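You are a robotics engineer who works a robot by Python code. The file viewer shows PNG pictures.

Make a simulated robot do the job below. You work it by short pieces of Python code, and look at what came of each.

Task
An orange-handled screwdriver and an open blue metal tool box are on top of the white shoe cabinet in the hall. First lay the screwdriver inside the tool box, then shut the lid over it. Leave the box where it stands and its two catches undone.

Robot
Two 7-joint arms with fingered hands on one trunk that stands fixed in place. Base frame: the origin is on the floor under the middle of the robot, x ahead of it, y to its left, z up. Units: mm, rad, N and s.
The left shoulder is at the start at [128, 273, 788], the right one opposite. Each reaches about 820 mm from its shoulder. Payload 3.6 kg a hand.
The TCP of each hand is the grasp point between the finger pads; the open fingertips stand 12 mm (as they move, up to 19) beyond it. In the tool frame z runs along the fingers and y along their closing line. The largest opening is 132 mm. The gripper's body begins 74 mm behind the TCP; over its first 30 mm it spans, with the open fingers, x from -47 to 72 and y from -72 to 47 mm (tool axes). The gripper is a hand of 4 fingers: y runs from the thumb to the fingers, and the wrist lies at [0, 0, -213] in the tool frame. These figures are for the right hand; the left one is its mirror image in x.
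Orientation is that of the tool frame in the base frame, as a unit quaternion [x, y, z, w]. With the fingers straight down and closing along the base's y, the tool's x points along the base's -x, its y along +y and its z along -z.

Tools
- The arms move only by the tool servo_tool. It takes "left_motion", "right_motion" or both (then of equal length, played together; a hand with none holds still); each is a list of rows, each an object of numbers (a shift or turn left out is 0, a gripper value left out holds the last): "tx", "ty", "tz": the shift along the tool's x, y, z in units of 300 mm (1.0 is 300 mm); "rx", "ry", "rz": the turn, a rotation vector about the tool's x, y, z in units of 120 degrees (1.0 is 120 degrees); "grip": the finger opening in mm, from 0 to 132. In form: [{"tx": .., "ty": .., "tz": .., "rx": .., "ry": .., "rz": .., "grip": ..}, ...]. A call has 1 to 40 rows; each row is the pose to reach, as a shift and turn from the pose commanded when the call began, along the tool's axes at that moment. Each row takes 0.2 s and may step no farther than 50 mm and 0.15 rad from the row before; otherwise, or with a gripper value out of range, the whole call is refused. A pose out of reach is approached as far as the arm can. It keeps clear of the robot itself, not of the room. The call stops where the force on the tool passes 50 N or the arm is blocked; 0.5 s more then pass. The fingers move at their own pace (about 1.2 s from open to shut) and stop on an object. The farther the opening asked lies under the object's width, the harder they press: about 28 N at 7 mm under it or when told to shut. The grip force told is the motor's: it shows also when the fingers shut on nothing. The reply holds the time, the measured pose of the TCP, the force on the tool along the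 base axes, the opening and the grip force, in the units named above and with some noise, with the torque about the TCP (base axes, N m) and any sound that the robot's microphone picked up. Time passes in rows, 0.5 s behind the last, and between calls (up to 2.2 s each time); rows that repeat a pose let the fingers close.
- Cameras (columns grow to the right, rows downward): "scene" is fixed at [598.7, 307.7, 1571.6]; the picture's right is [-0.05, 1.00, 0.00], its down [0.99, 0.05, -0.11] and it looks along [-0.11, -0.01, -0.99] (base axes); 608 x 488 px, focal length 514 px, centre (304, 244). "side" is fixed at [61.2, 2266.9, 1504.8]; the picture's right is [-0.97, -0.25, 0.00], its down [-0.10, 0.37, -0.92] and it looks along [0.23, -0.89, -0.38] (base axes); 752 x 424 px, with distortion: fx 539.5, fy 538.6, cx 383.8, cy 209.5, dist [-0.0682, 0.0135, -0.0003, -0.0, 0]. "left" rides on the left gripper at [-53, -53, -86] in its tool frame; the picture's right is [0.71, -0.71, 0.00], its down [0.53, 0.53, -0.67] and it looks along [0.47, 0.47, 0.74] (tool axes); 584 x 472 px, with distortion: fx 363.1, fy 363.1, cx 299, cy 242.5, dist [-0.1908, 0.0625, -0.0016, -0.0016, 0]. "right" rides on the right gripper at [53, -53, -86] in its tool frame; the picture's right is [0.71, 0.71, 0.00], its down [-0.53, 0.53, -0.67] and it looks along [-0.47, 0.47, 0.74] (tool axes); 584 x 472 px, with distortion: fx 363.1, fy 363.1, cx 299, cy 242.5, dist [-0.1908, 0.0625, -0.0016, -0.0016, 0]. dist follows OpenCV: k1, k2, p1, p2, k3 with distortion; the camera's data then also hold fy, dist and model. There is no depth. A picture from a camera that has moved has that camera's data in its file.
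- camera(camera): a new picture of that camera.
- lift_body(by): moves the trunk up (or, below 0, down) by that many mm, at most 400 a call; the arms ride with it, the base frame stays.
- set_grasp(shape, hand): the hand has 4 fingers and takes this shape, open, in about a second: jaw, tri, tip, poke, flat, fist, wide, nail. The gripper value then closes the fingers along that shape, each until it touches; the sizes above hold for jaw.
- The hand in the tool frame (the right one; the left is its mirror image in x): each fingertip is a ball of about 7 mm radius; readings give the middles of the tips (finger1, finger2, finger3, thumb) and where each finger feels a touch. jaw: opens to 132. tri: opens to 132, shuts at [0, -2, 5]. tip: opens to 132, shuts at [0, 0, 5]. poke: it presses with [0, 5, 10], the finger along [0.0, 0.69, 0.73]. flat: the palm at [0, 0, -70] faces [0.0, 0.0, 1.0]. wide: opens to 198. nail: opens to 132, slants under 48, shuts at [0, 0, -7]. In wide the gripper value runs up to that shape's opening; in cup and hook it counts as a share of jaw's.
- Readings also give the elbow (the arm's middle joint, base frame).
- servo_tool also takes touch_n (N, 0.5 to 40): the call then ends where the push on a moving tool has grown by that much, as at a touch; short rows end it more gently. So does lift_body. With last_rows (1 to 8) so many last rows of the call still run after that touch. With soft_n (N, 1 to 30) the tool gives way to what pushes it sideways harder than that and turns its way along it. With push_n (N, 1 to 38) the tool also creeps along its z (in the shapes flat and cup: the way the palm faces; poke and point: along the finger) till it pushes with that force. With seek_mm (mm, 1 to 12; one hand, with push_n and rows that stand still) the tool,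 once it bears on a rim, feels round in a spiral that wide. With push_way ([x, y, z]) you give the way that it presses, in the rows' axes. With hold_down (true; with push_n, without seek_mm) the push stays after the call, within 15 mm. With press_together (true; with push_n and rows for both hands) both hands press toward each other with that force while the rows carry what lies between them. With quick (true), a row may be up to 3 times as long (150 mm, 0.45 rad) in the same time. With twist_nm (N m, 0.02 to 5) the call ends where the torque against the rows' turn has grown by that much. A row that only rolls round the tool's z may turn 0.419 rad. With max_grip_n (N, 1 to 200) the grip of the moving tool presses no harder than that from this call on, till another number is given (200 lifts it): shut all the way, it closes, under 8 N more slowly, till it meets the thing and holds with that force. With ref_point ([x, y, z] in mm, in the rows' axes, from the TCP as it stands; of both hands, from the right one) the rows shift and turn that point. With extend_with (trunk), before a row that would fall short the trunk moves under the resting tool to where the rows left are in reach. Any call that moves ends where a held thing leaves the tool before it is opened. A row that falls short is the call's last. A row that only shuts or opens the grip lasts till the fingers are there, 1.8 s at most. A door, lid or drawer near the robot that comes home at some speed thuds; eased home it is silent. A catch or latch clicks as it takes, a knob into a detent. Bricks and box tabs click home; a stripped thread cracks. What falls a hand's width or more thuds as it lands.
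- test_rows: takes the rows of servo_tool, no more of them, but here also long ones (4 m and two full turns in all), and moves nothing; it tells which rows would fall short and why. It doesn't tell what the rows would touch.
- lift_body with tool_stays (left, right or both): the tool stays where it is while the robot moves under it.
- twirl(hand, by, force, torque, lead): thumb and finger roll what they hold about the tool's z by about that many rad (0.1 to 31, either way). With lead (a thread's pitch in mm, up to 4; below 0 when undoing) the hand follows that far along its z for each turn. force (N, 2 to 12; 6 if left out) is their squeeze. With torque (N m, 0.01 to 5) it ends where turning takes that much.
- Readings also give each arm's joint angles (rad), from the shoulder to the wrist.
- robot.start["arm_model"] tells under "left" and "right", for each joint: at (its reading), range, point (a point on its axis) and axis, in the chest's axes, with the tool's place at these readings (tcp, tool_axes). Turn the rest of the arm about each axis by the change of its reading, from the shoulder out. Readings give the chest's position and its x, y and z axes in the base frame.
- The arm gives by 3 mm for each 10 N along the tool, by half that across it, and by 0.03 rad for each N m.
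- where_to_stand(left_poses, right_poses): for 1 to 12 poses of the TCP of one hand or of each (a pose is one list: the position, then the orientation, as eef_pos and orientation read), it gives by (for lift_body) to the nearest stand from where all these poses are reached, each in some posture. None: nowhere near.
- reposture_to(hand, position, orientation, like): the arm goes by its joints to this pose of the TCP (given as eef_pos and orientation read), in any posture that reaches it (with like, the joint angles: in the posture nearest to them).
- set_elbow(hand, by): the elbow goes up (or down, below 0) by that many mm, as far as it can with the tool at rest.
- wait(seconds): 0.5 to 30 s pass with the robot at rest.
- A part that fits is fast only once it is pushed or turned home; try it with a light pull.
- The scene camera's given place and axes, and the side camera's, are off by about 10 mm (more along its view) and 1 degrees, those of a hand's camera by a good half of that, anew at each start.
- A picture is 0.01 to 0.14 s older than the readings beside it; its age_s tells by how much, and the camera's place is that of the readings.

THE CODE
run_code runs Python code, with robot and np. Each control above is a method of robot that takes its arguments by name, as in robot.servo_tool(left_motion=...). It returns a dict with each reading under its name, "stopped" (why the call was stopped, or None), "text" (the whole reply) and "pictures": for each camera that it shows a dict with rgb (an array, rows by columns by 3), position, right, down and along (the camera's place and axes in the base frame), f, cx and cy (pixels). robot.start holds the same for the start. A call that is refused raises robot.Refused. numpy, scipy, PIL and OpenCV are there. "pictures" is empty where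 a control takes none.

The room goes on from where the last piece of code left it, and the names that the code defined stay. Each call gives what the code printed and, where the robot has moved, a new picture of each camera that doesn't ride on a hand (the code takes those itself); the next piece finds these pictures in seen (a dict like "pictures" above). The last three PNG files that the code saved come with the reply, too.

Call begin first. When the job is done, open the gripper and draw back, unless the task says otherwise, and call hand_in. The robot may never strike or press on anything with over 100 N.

Request:
begin()

```text
The code runs in /workdir/runs/start0.
clock: 0.0
left_eef_pos: [298.3, 294.5, 834.9]
left_orientation: [0.0, 1.0, 0.001, -0.001]
left_wrist_force: [-0.2, 0.1, -0.3]
left_moment: [-0.01, 0.01, 0.03]
left_gripper_width: 131.8
left_grasp_force: 0.0
left_shape: jaw
left_fingertips: [[-72.8, 0.9, 5.8], [-0.3, 73.2, 4.9], [72.7, -0.2, 5.2], [0.3, -73.5, 4.5]]
left_joint angles: [2.173, 1.642, -0.707, 2.246, -0.628, 2.011, -0.145]
left_elbow: [244.7, 539.1, 906.0]
right_eef_pos: [418.7, -5.5, 898.6]
right_orientation: [0.0, 1.0, 0.0, 0.0]
right_wrist_force: [-0.5, 0.2, -0.9]
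right_moment: [-0.04, 0.01, -0.01]
right_gripper_width: 131.9
right_grasp_force: 0.1
right_shape: jaw
right_fingertips: [[71.2, 0.2, 5.3], [0.1, 72.0, 4.7], [-71.6, 0.5, 5.1], [-0.4, -73.1, 5.0]]
right_joint angles: [2.538, 0.595, -1.061, 1.33, 2.117, -2.011, -0.056]
right_elbow: [377.4, -257.0, 980.1]
trunk travel left (down, up): [-50.0, 626.0]
chest position: [83.5, -0.4, 772.7]
chest axes: [[0.9198, -0.0004, -0.3923], [0.0004, 1.0, 0.0], [0.3923, -0.0001, 0.9198]]
at 0 s; pictures: scene, side
```

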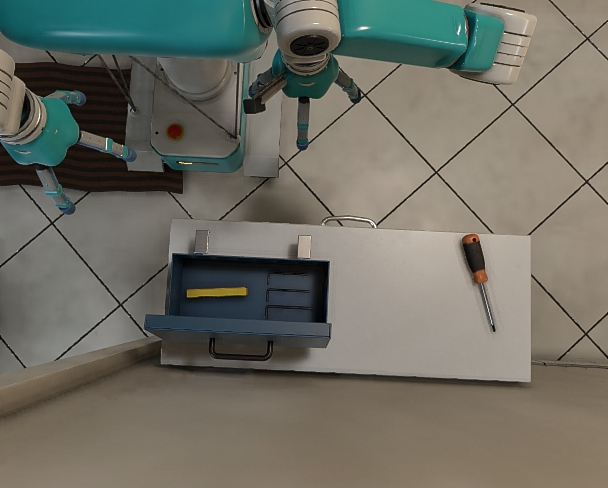

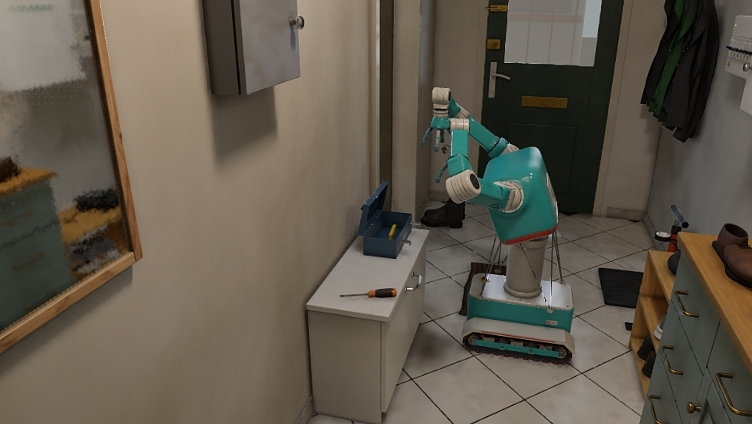

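```python
from PIL import Image
import cv2
print(robot.start.keys())
print(robot.start["arm_model"])
for k,p in robot.start["pictures"].items():
    print(k,{a:b for a,b in p.items() if a!='rgb'})
def save(p,name,crop=None,s=2):
    im=Image.fromarray(p['rgb'] if isinstance(p,dict) else p)
    if crop: im=im.crop(crop)
    im=im.resize((int(im.width*s),int(im.height*s)),Image.LANCZOS)
    im.save(name)
S0=robot.start['pictures']
save(S0['scene'],'a.png',(130,190,360,390),5)
save(S0['side'],'b.png',(290,160,450,330),6)
L=robot.camera(camera='left'); R=robot.camera(camera='right')
print(L['text'])
save(np.hstack([L['pictures']['left']['rgb'],R['pictures']['right']['rgb']]),'c.png',None,1.5)
```

```text
dict_keys(['stopped', 'text', 'clock', 'left_eef_pos', 'left_orientation', 'left_wrist_force', 'left_moment', 'left_gripper_width', 'left_grasp_force', 'left_shape', 'left_fingertips', 'left_joint angles', 'left_elbow', 'right_eef_pos', 'right_orientation', 'right_wrist_force', 'right_moment', 'right_gripper_width', 'right_grasp_force', 'right_shape', 'right_fingertips', 'right_joint angles', 'right_elbow', 'trunk travel left (down, up)', 'chest position', 'chest axes', 'pictures', 'arm_model'])
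{'left': {'at': [2.17328, 1.64183, -0.70773, 2.24589, -0.62849, 2.01114, -0.14556], 'range': [[-1.15192, 2.96706], [-0.40143, 2.56563], [-2.56563, 2.56563], [0.03491, 2.51327], [-2.86234, 2.86234], [-2.00713, 2.00713], [-3.00197, 3.00197]], 'point': [[18.6, 214.5, 1.1], [35.1, 273.3, 31.3], [52.6, 356.8, 69.7], [95.9, 539.1, 185.6], [97.5, 469.0, 252.2], [88.5, 293.8, 339.1], [110.1, 293.8, 288.5]], 'axis': [[0.0004, -0.9553, -0.2956], [-0.5676, -0.2435, 0.7865], [-0.1866, -0.8924, -0.411], [0.9783, -0.1304, -0.1609], [0.0463, 0.895, -0.4437], [0.9101, 0.1453, 0.3882], [-0.3923, -0.0001, 0.9198]], 'slides': [False, False, False, False, False, False, False], 'tcp': [172.0, 293.8, 143.3], 'tool_axes': [[-0.9198, -0.0003, -0.3923], [-0.0003, 1.0, -0.0001], [0.3923, 0.0001, -0.9198]]}, 'right': {'at': [2.53753, 0.59446, -1.06046, 1.32977, 2.11761, -2.01097, -0.05515], 'range': [[-1.15192, 2.96706], [-0.40143, 2.56563], [-2.56563, 2.56563], [0.03491, 2.51327], [-2.86234, 2.86234], [-2.00713, 2.00713], [-3.00197, 3.00197]], 'point': [[18.6, -214.6, 1.1], [30.0, -271.8, 36.1], [80.7, -276.0, 114.7], [191.7, -258.2, 304.2], [197.7, -182.8, 364.3], [173.9, -5.9, 444.8], [195.5, -5.9, 394.2]], 'axis': [[-0.0003, -0.9554, 0.2955], [0.8237, -0.1678, -0.5417], [0.5426, -0.0445, 0.8388], [-0.7992, -0.3346, 0.4993], [-0.1214, 0.9035, 0.4111], [0.9184, -0.0549, 0.3919], [0.3925, -0.0004, -0.9198]], 'slides': [False, False, False, False, False, False, False], 'tcp': [257.5, -5.9, 249.0], 'tool_axes': [[-0.9198, -0.0002, -0.3925], [-0.0001, 1.0, -0.0005], [0.3925, -0.0004, -0.9198]]}}
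scene {'position': array([ 598.7,  307.7, 1571.6]), 'right': array([-0.0473,  0.9989,  0.    ]), 'down': array([ 0.9933,  0.047 , -0.1055]), 'along': array([-0.1053, -0.005 , -0.9944]), 'f': 514.1, 'cx': 304.0, 'cy': 244.0, 'age_s': 0.041}
right {'position': array([364.3, -58.6, 984.7]), 'right': array([-0.7075,  0.7068,  0.0011]), 'down': array([0.5269, 0.5265, 0.6672]), 'along': array([ 0.471 ,  0.4726, -0.7449]), 'f': 363.1, 'cx': 299.0, 'cy': 242.5, 'fy': 363.1, 'dist': array([-0.1908,  0.0625, -0.0016, -0.0016,  0.    ]), 'model': 'radial', 'age_s': 0.027}
left {'position': array([351.2, 241.5, 920.1]), 'right': array([-7.075e-01, -7.067e-01,  3.000e-04]), 'down': array([-0.5249,  0.5258,  0.6693]), 'along': array([-0.4731,  0.4734, -0.743 ]), 'f': 363.1, 'cx': 299.0, 'cy': 242.5, 'fy': 363.1, 'dist': array([-0.1908,  0.0625, -0.0016, -0.0016,  0.    ]), 'model': 'radial', 'age_s': 0.047}
side {'position': array([  61.2, 2266.9, 1504.8]), 'right': array([-0.9687, -0.2482,  0.    ]), 'down': array([-0.0953,  0.3719, -0.9234]), 'along': array([ 0.2292, -0.8945, -0.3839]), 'f': 539.5, 'cx': 383.8, 'cy': 209.5, 'fy': 538.6, 'dist': array([-0.0682,  0.0135, -0.0003, -0.    ,  0.    ]), 'model': 'radial', 'age_s': 0.029}
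taken
at 0 s; pictures: a.png, b.png, c.png
```

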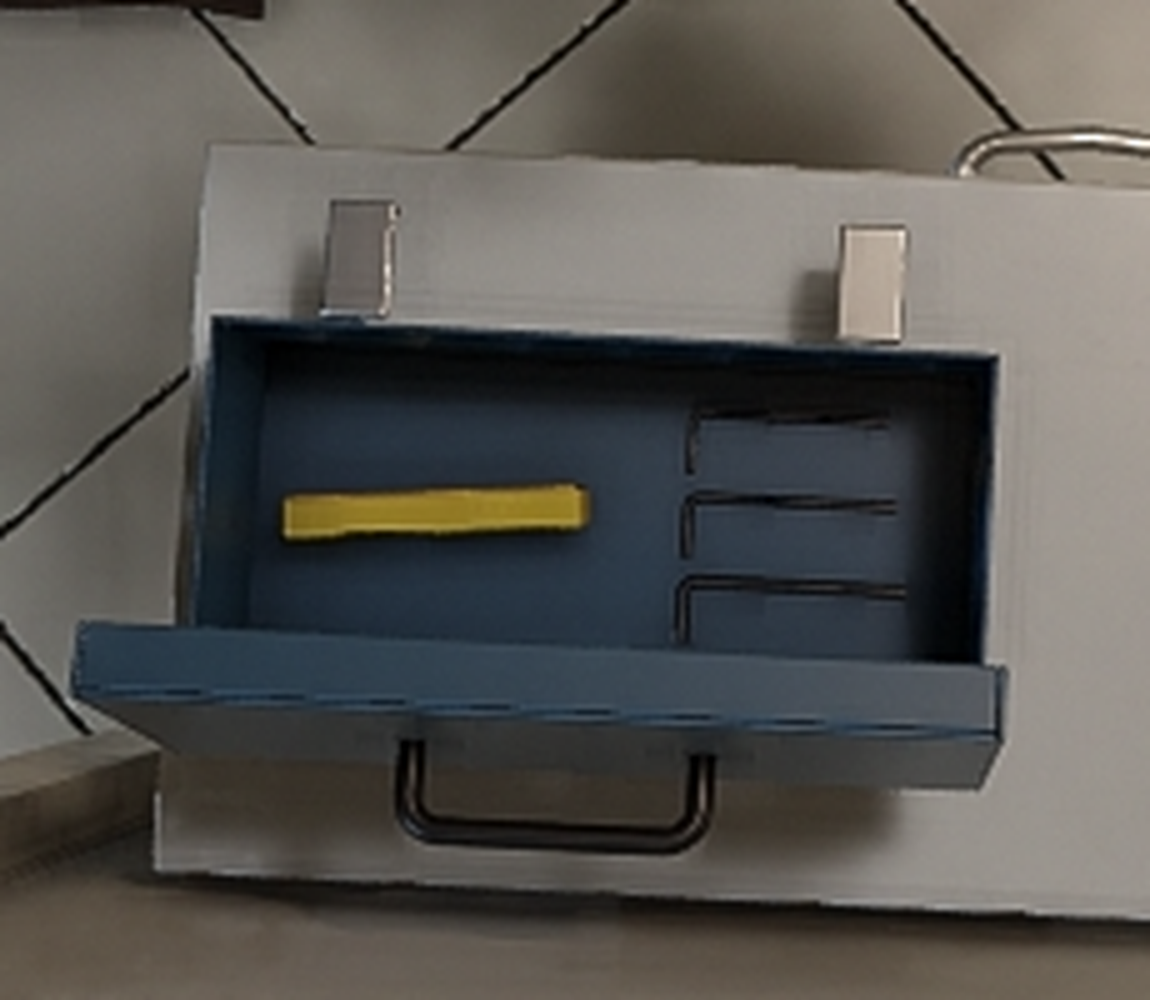

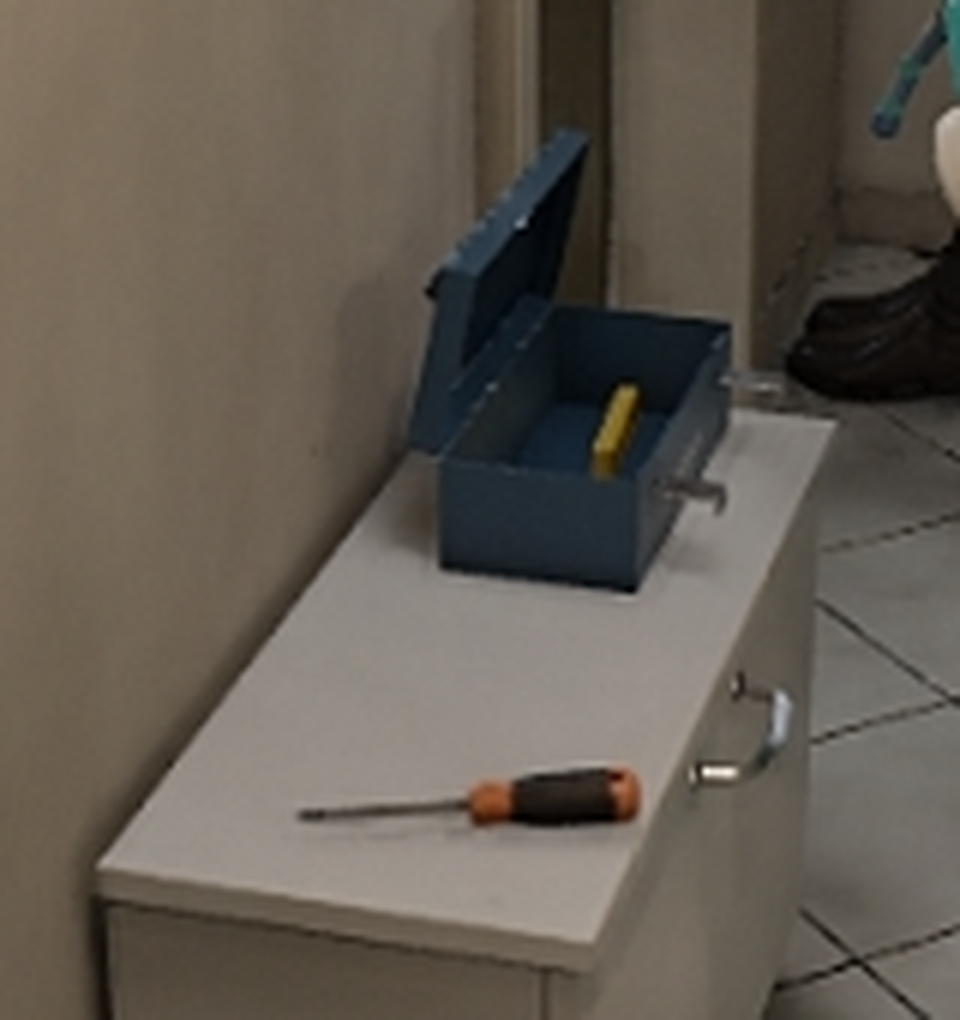

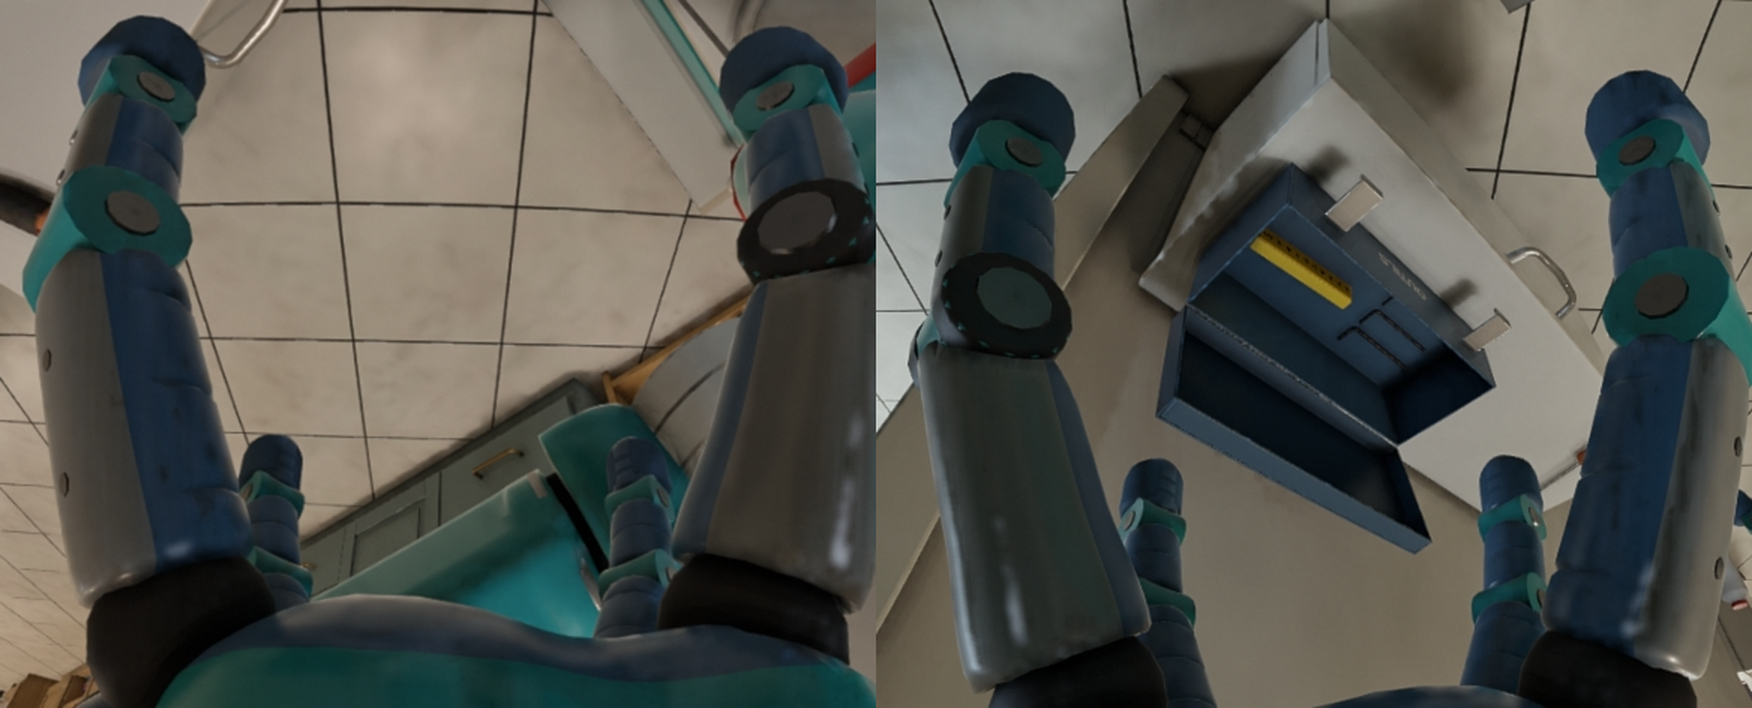

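```python
from scipy.spatial.transform import Rotation as Rot
np.set_printoptions(precision=1,suppress=True,linewidth=150)
def Kof(p):
    return np.array([[p['f'],0,p['cx']],[0,p.get('fy',p['f']),p['cy']],[0,0,1.]]), np.array(p.get('dist',np.zeros(5)),float)
def Rof(p): return np.array([p['right'],p['down'],p['along']],float).T
def ray(p,u,v):
    K,d=Kof(p)
    x=cv2.undistortPointsIter(np.array([[[u,v]]],float),K,d,None,None,(3,100,1e-9))[0,0]
    r=Rof(p)@np.array([x[0],x[1],1]); return np.array(p['position'],float), r/np.linalg.norm(r)
def proj(p,X):
    K,d=Kof(p); X=np.atleast_2d(np.array(X,float))
    c=(X-p['position'])@Rof(p)
    return cv2.projectPoints(c,np.zeros(3),np.zeros(3),K,d)[0][:,0]
def onz(p,u,v,z):
    o,r=ray(p,u,v); return o+r*(z-o[2])/r[2]
def tri(*obs):
    A=np.zeros((3,3));b=np.zeros(3);rs=[]
    for p,u,v in obs:
        o,r=ray(p,u,v);M=np.eye(3)-np.outer(r,r);A+=M;b+=M@o;rs.append((M,o))
    X=np.linalg.solve(A,b)
    return X,np.array([np.linalg.norm(M@(X-o)) for M,o in rs])
sc=S0['scene'];sd=S0['side'];R0=R['pictures']['right']
A=lambda x,y:(sc,130+x/5-.5,190+y/5-.5)
B=lambda x,y:(sd,290+x/6-.5,160+y/6-.5)
C=lambda x,y:(R0,(x-876)/1.5-.5,y/1.5-.5)
print('cab front right',tri(A(210,143),B(836,422),C(1326,20)))
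print('cab front left',tri((sc,530.5,236),B(595,945)))
print('cab back left',tri((sc,530.5,381),B(97,868)))
print('box front right',tri(A(213,317),B(730,324),C(1289,203)))
print('box front left',tri(A(999,355),B(640,478),C(1495,385)))
print('box hinge left',tri(B(442,457),C(1397,445)))
print('box hinge right',tri(B(553,304),C(1188,303)))
print('lid rim right',tri(A(80,622),B(588,140),C(1172,400)))
print('lid rim left',tri(A(1005,668),B(470,275),C(1431,541)))
print('lid top right',tri(A(75,693),B(562,128),C(1157,414)))
print('lid top left',tri(A(1003,737),B(441,266),C(1415,553)))
print('sd tip',tri((sc,494,331),B(299,816)))
print('sd butt',tri((sc,469.5,234),B(640,795)))
print('box bottom FL',tri(B(637,590),C(1455,340)))
save(R0,'a.png',(160,0,520,400),3)
save(sc,'b.png',(440,220,540,350),7)
```

```text
cab front right (array([425. ,  -1.7, 444.8]), array([12.7,  5.3, 12. ]))
cab front left (array([433.7, 784.2, 477.4]), array([9.2, 9.2]))
cab back left (array([735.3, 781.1, 480.8]), array([11.6, 11.6]))
box front right (array([515.7,  51.7, 555.8]), array([10.9, 17.2, 14.2]))
box front left (array([513.6, 355.2, 563.2]), array([ 8.7, 14.3,  7.3]))
box hinge left (array([647.1, 354.9, 565.3]), array([10.8, 10.8]))
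box hinge right (array([649.6,  58.8, 562. ]), array([15.5, 15.5]))
lid rim right (array([628.6,  52.5, 701.7]), array([12. , 23.1, 16.9]))
lid rim left (array([628.4, 356. , 702.6]), array([ 9.3, 13.7,  7.6]))
lid top right (array([649.1,  52.4, 706.6]), array([13. , 21.7, 13.6]))
lid top left (array([649.5, 355.8, 707.4]), array([10.5, 14.9,  7.7]))
sd tip (array([636.8, 704.1, 484.2]), array([11., 11.]))
sd butt (array([438.8, 648.5, 494.1]), array([8.2, 8.2]))
box bottom FL (array([523.7, 342.1, 475.1]), array([21.1, 21.1]))
at 0 s; pictures: a.png, b.png
```

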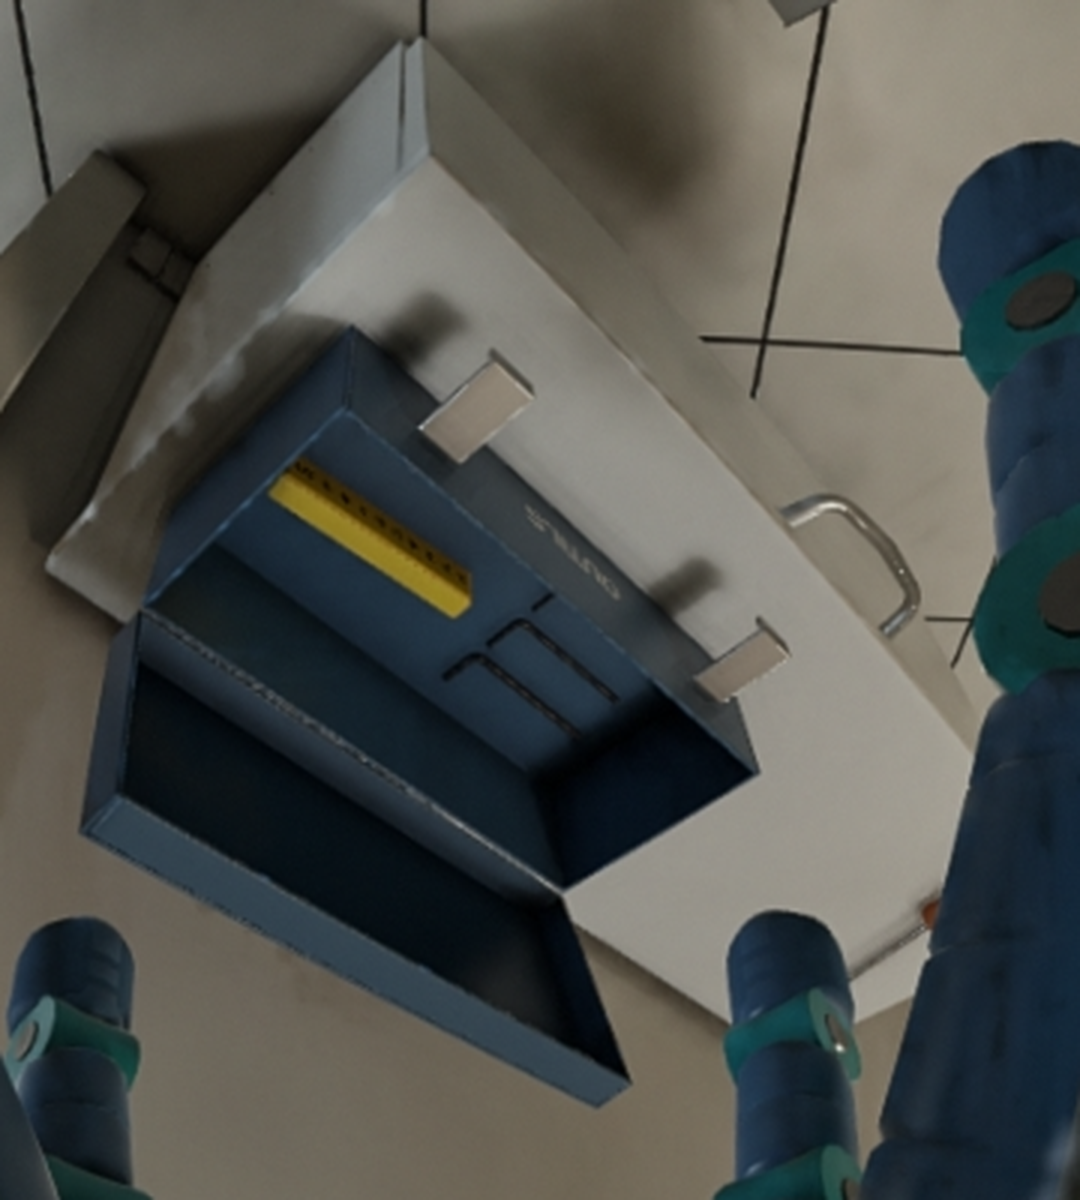

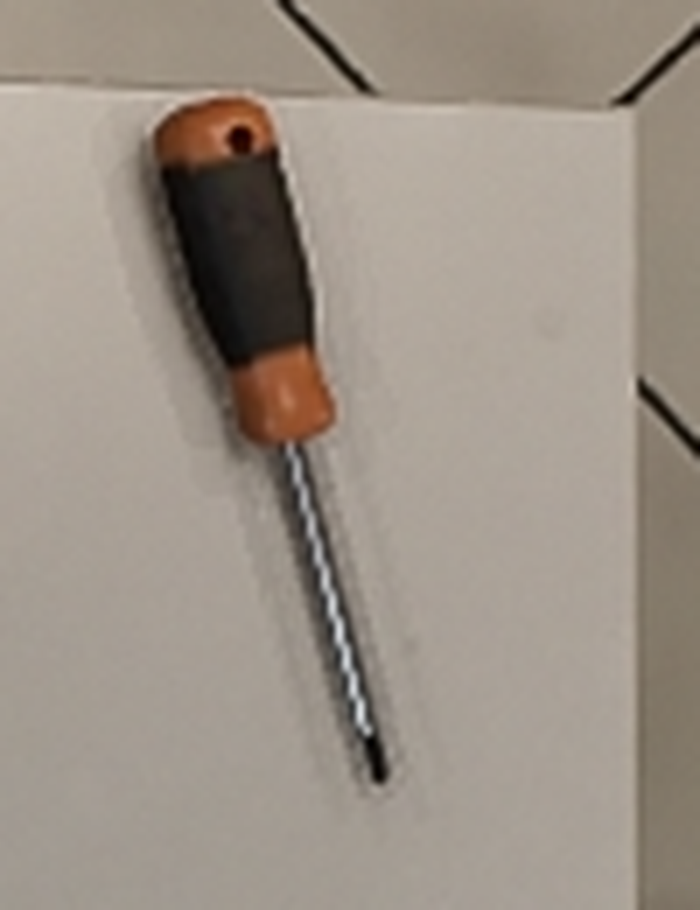

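```python
st=dict(robot.start)
def upd(r):
    for k,v in r.items():
        if k not in('pictures',): st[k]=v
    return r
def pose(h): return np.array(st[h+'_eef_pos'],float), Rot.from_quat(st[h+'_orientation'])
def down(yaw,tilt=None):
    # fingers straight down; yaw 0: closing along base y; tilt: rotvec (deg) in base axes afterwards
    Rr=Rot.from_euler('z',yaw,degrees=True)*Rot.from_quat([0,1,0,0])
    if tilt is not None: Rr=Rot.from_rotvec(np.radians(tilt))*Rr
    return Rr
def row(p0,R0_,p,Rr,grip=None):
    t=R0_.inv().apply(np.array(p,float)-p0)/300; rv=(R0_.inv()*Rr).as_rotvec()/np.radians(120)
    d=dict(tx=t[0],ty=t[1],tz=t[2],rx=rv[0],ry=rv[1],rz=rv[2])
    d={k:float(v) for k,v in d.items()}
    if grip is not None: d['grip']=float(grip)
    return d
def rows_to(h,p,Rr=None,step=25,astep=0.1,grip=None,n=None):
    p0,Q=pose(h); p=np.array(p,float)
    if Rr is None: Rr=Q
    rv=(Q.inv()*Rr).as_rotvec()
    if n is None: n=int(max(1,np.ceil(np.linalg.norm(p-p0)/step),np.ceil(np.linalg.norm(rv)/astep)))
    return [row(p0,Q,p0+(p-p0)*i/n,Q*Rot.from_rotvec(rv*i/n),grip) for i in range(1,n+1)]
def show(h,r=None):
    p,Q=pose(h)
    print(h,'pos',p,'z',np.round(Q.as_matrix()[:,2],3).tolist(),'y',np.round(Q.as_matrix()[:,1],3).tolist(),'F',st[h+'_wrist_force'],'M',st[h+'_moment'],'w',st[h+'_gripper_width'],'gf',st[h+'_grasp_force'],'stop',st.get('stopped'))
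    if r is not None:
        for l in r['text'].split('\n'):
            if 'sound' in l.lower() or 'touch' in l.lower() or 'heard' in l.lower(): print('   ',l)
def move(h,p,Rr=None,step=25,astep=0.1,grip=None,**kw):
    rows=rows_to(h,p,Rr,step,astep,grip)
    r=upd(robot.servo_tool(**{h+'_motion':rows},**kw)); show(h,r); return r
def grip(h,g,**kw):
    r=upd(robot.servo_tool(**{h+'_motion':[dict(grip=g)]},**kw)); show(h,r); return r
def test(h,poses):
    p0,Q=pose(h)
    print(robot.test_rows(**{h+'_motion':[row(p0,Q,p,Rr) for p,Rr in poses]})['text'])
def cam(h):
    r=robot.camera(camera=h); p=r['pictures'][h]
    if h in('left','right'): p['tcp']=pose(h)
    return p
test('left',[([400,500,800],down(10)),([490,662,700],down(16)),([490,662,495],down(16)),([490,662,700],down(16)),([520,450,720],down(-50)),([560,285,700],down(-90)),([560,285,500],down(-90))])
for shp in ['tri','tip']:
    r=upd(robot.set_grasp(shape=shp,hand='left')); print(shp,st['left_fingertips'])
    r=grip('left',36); print(st['left_fingertips'])
    save(cam('left'),shp+'.png',None,1.5)
print(r['text'])
```

```text
left hand would fall short: row 1, 2 (row 1: joint 1, 6 at its end (1 is at the shoulder); short by 138.0 mm and 0.105 rad; another posture of the arm reaches the last pose; with extend_with the robot looks for a place from which the rows are in reach)
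left fingertips at the last pose, as now bent (base frame): [[560.0, 211.0, 497.0], [633.0, 284.0, 497.0], [560.0, 357.0, 497.0], [487.0, 284.0, 497.0]]
tri [[-72.8, 0.9, 5.8], [-0.3, 73.2, 4.9], [72.7, -0.2, 5.2], [0.3, -73.5, 4.5]]
left pos [298.  293.  836.2] z [-0.002, 0.002, -1.0] y [0.0, 1.0, 0.002] F [0.2, 0.0, -0.6] M [-0.01, -0.01, -0.03] w 36.4 gf 0.0 stop None
[[-23.7, -0.7, 4.4], [-0.3, 24.2, 4.7], [23.2, -0.5, 5.0], [-0.7, -25.9, 4.5]]
tip [[-91.4, 0.4, -5.2], [0.1, 71.1, 6.2], [93.3, 0.2, -7.9], [0.0, -71.1, 5.4]]
left pos [298.  293.  836.1] z [-0.002, 0.002, -1.0] y [0.0, 1.0, 0.002] F [-0.4, -0.4, -0.8] M [-0.03, -0.01, -0.01] w 36.4 gf 0.1 stop None
[[-91.4, 0.4, -5.2], [0.3, 23.7, 4.2], [95.0, 0.2, -8.2], [-0.5, -25.1, 5.3]]
clock: 7.4
left_eef_pos: [298.0, 293.0, 836.1]
left_orientation: [0.0, 1.0, 0.001, -0.001]
left_wrist_force: [-0.4, -0.4, -0.8]
left_mean force: [0.12, 0.04, -0.09]
left_moment: [-0.03, -0.01, -0.01]
left_gripper_width: 36.4
left_grasp_force: 0.1
left_shape: tip
left_fingertips: [[-91.4, 0.4, -5.2], [0.3, 23.7, 4.2], [95.0, 0.2, -8.2], [-0.5, -25.1, 5.3]]
left_joint angles: [2.176, 1.639, -0.707, 2.243, -0.625, 2.014, -0.143]
left_elbow: [244.7, 538.4, 909.5]
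right_eef_pos: [418.5, -5.5, 898.6]
right_orientation: [0.0, 1.0, 0.0, 0.0]
right_wrist_force: [1.0, -0.1, -0.3]
right_mean force: [0.03, -0.11, -0.09]
right_moment: [0.03, 0.0, -0.01]
right_gripper_width: 131.9
right_grasp_force: 0.1
right_shape: jaw
right_fingertips: [[71.2, 0.2, 5.3], [0.1, 72.0, 4.7], [-71.6, 0.5, 5.1], [-0.4, -73.1, 5.0]]
right_joint angles: [2.538, 0.595, -1.059, 1.33, 2.119, -2.012, -0.054]
right_elbow: [377.4, -257.0, 980.1]
left joints allow a turn about the tool's z of: [2.793, -3.316]
trunk travel left (down, up): [-50.0, 626.0]
chest position: [83.5, -0.4, 772.7]
chest axes: [[0.9198, -0.0001, -0.3923], [0.0001, 1.0, 0.0], [0.3923, 0.0, 0.9198]]
at 7 s; pictures: scene, side, tri.png, tip.png
```

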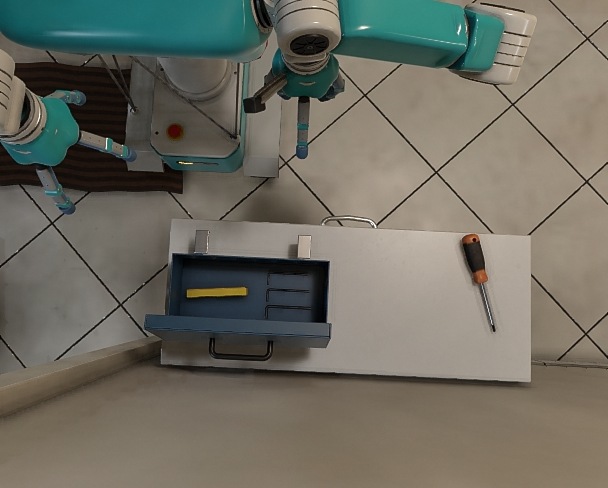

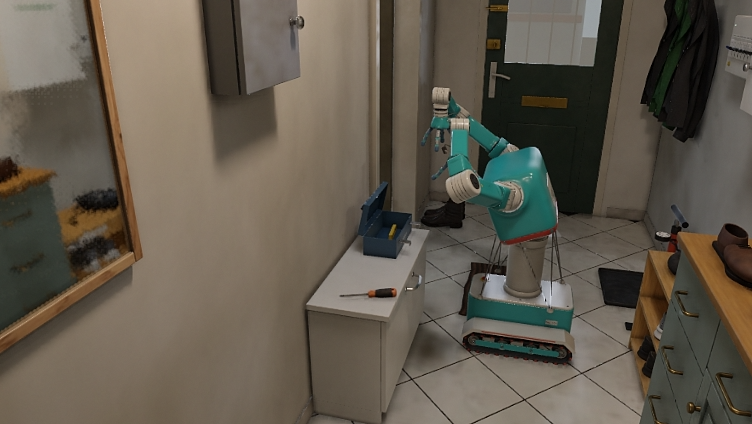

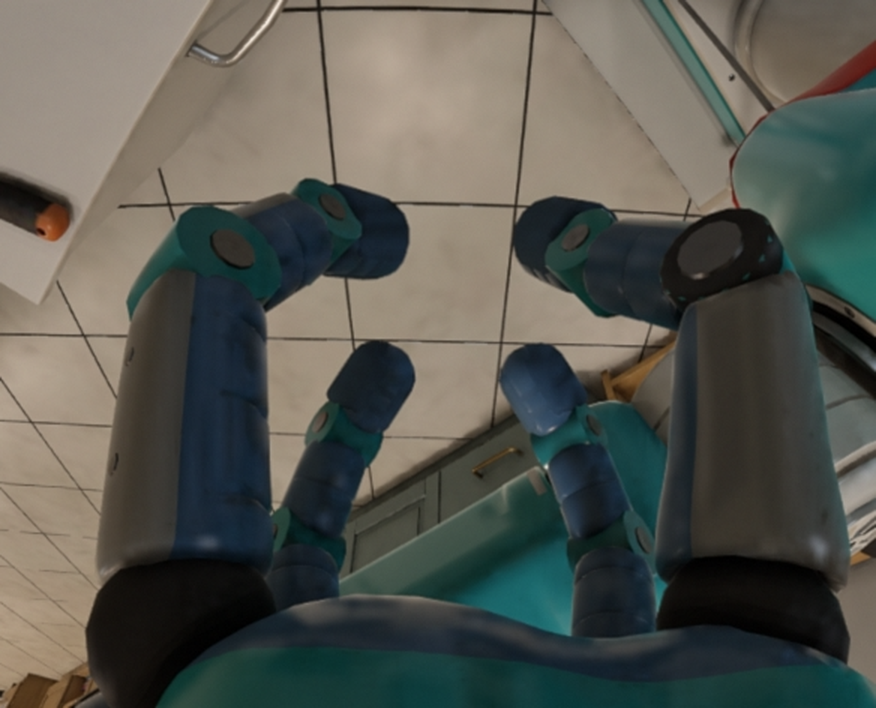

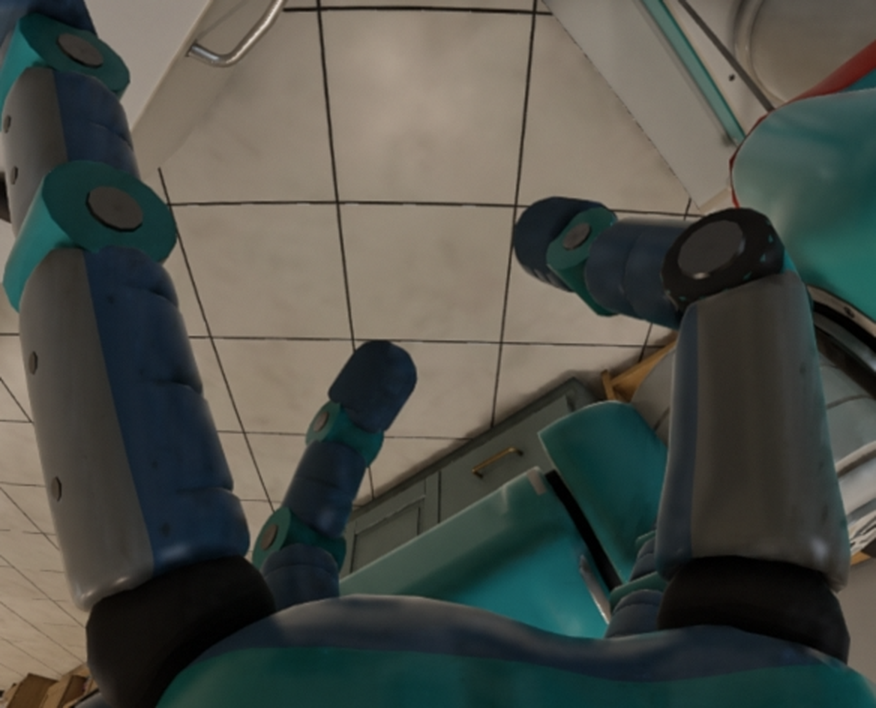

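```python
r=upd(robot.set_grasp(shape='jaw',hand='left'))
def PP(p,Rr): return list(map(float,p))+list(map(float,Rr.as_quat()))
for y0 in (61,-29):
    poses=[([490,662,640],down(y0)),([490,662,495],down(y0)),([520,450,640],down(y0-60)),([560,285,640],down(y0-106)),([560,285,500],down(y0-106))]
    print(y0,robot.where_to_stand(left_poses=[PP(*a) for a in poses])['text'])
    test('left',[([320,400,700],down(0)),([400,550,650],down(y0/2))]+poses)
```

```text
61 by: 0.0
every row is in reach
left fingertips at the last pose, as now bent (base frame): [[613.0, 233.0, 496.0], [611.0, 335.0, 495.0], [509.0, 336.0, 495.0], [509.0, 234.0, 495.0]]
-29 by: 0.0
left hand would fall short: row 6, 7 (row 6: joint 7 at its end (1 is at the shoulder); short by 7.0 mm and 0.035 rad; another posture of the arm reaches the last pose; with extend_with the robot looks for a place from which the rows are in reach)
left fingertips at the last pose, as now bent (base frame): [[508.0, 233.0, 496.0], [611.0, 235.0, 495.0], [611.0, 336.0, 495.0], [509.0, 336.0, 495.0]]
at 8 s; pictures: scene, side
```

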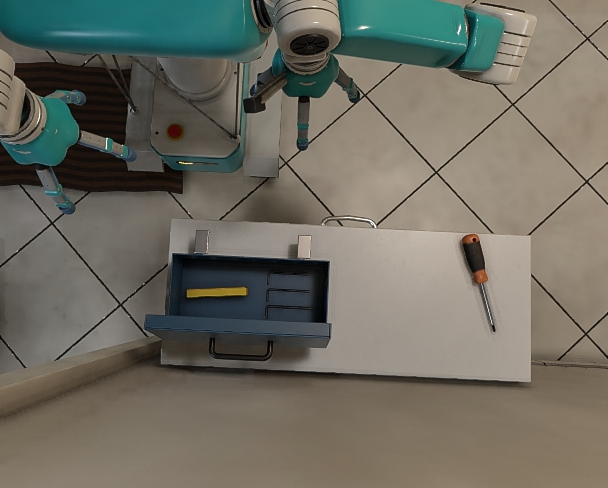

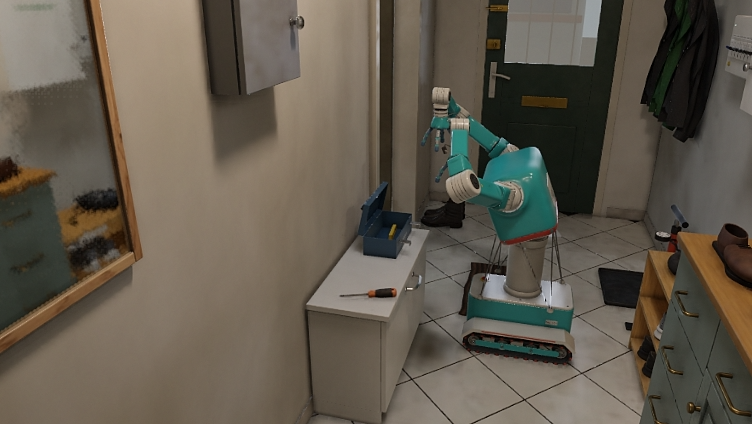

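```python
V={}
move('left',[380,300,700],down(-30))
move('left',[440,230,680],down(-85))
V['b1']=cam('left')
move('left',[500,290,660],down(-45))
V['b2']=cam('left')
move('left',[500,130,670],down(-60))
V['b3']=cam('left')
for k in V: save(V[k],k+'.png',None,2)
```

```text
left pos [381.3 298.1 699.5] z [-0.004, -0.001, -1.0] y [0.499, 0.867, -0.003] F [-0.6, -0.3, -0.3] M [0.0, 0.01, -0.01] w 131.3 gf 0.0 stop None
left pos [439.7 232.4 682.2] z [0.004, -0.004, -1.0] y [0.997, 0.083, 0.004] F [0.6, 0.1, 0.4] M [0.01, 0.04, -0.04] w 131.3 gf 0.1 stop None
left pos [497.  290.8 659.9] z [-0.006, 0.002, -1.0] y [0.706, 0.708, -0.002] F [0.0, -0.3, 0.6] M [0.02, 0.02, -0.01] w 131.3 gf 0.0 stop None
left pos [501.2 130.7 670.2] z [0.007, 0.0, -1.0] y [0.866, 0.5, 0.006] F [0.1, -1.2, 0.0] M [0.0, -0.01, -0.01] w 131.3 gf 0.0 stop None
at 17 s; pictures: scene, side, b1.png, b2.png, b3.png
```

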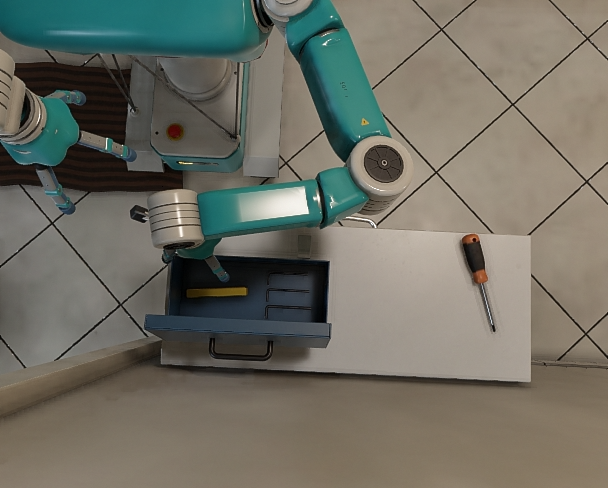

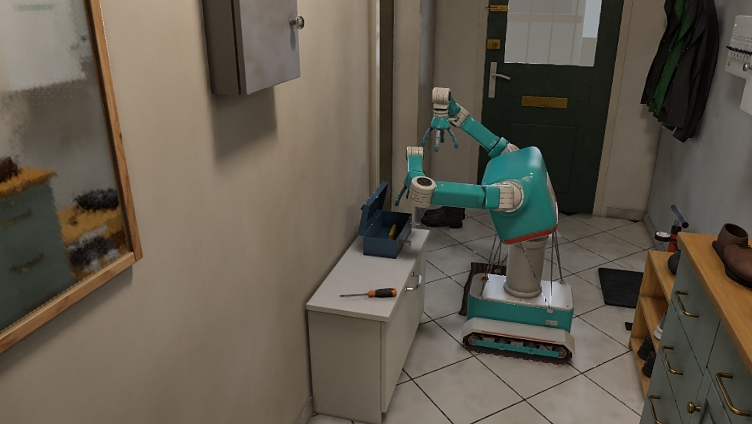

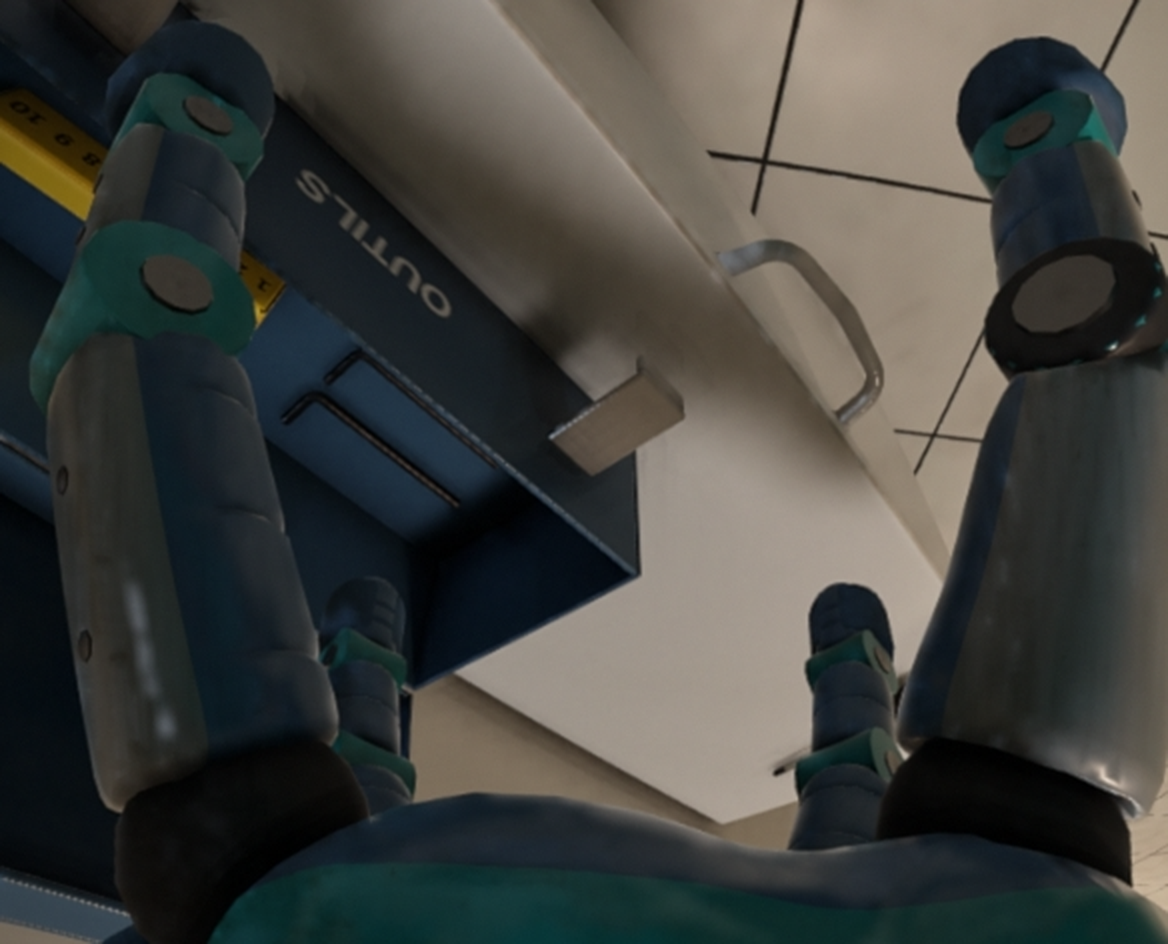

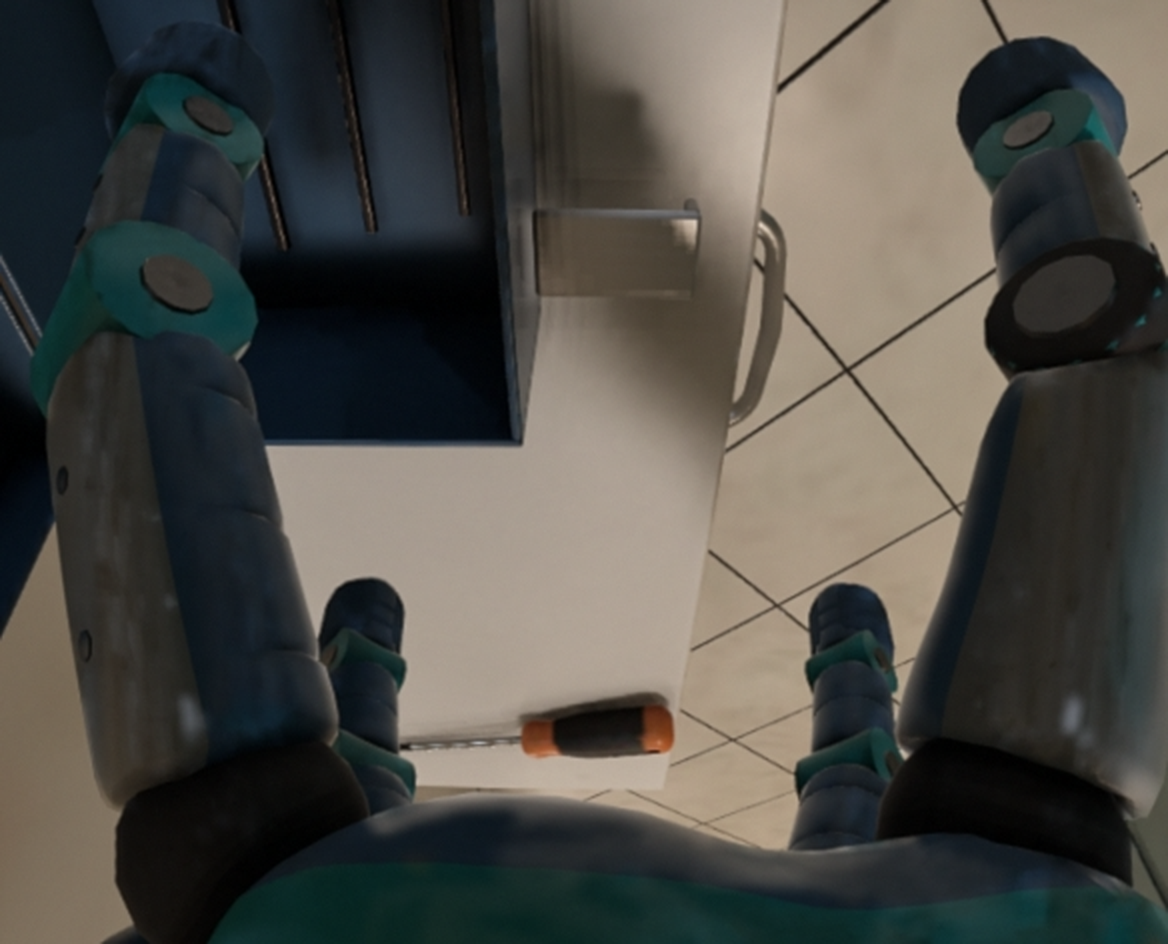

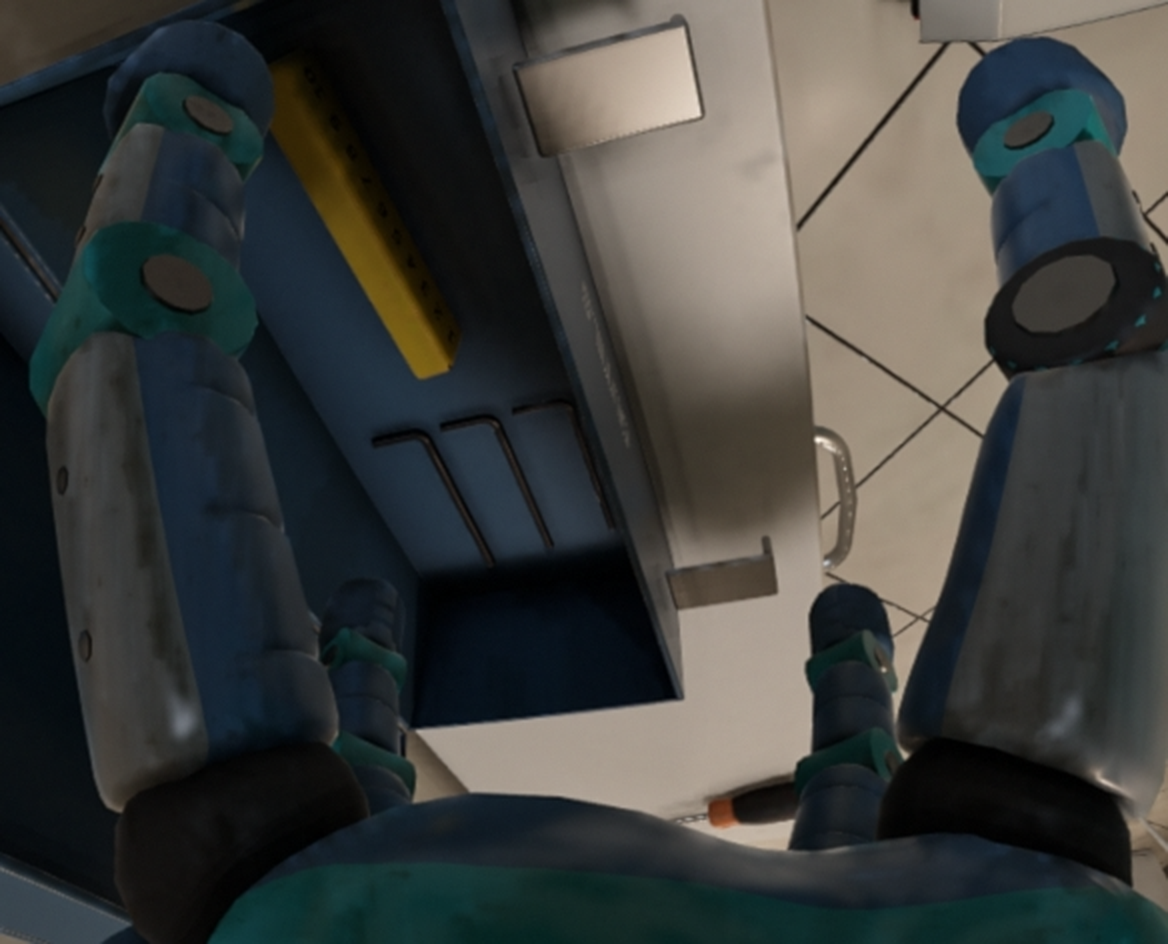

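```python
print(st['left_elbow'],st['left_joint angles'])
move('left',[480,330,670],down(-30))
test('left',[([500,480,640],down(30)),([560,520,620],down(100)),([570,520,620],down(130))])
move('left',[500,480,640],down(30))
print(st['left_elbow'],st['left_joint angles'])
move('left',[570,500,620],down(125))
print(st['left_elbow'],st['left_joint angles'])
V['b4']=cam('left')
save(V['b4'],'b4.png',None,2)
```

```text
[410.1, 402.1, 821.3] [1.908, 0.93, -1.061, 1.841, -1.417, 1.773, -1.258]
left pos [476.9 330.8 668.5] z [0.002, -0.001, -1.0] y [0.499, 0.867, 0.001] F [0.1, 0.0, -0.3] M [0.0, 0.0, 0.04] w 131.3 gf 0.0 stop None
every row is in reach
left fingertips at the last pose, as now bent (base frame): [[527.0, 574.0, 616.0], [518.0, 472.0, 616.0], [621.0, 462.0, 615.0], [629.0, 564.0, 616.0]]
left pos [504.1 477.9 641.1] z [0.0, 0.0, -1.0] y [-0.502, 0.865, 0.0] F [0.6, 0.5, -0.2] M [0.02, -0.03, 0.0] w 131.3 gf 0.0 stop None
[225.4, 565.0, 845.2] [1.524, 1.738, -1.019, 1.73, -1.351, 1.592, -0.637]
left pos [570.1 501.5 620.4] z [0.0, 0.004, -1.0] y [-0.817, -0.577, -0.003] F [0.0, -0.3, 0.3] M [-0.01, -0.03, 0.0] w 131.3 gf 0.0 stop None
[281.0, 546.0, 823.9] [1.655, 1.545, -1.176, 1.388, -1.419, 1.592, 0.862]
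at 25 s; pictures: scene, side, b4.png
```

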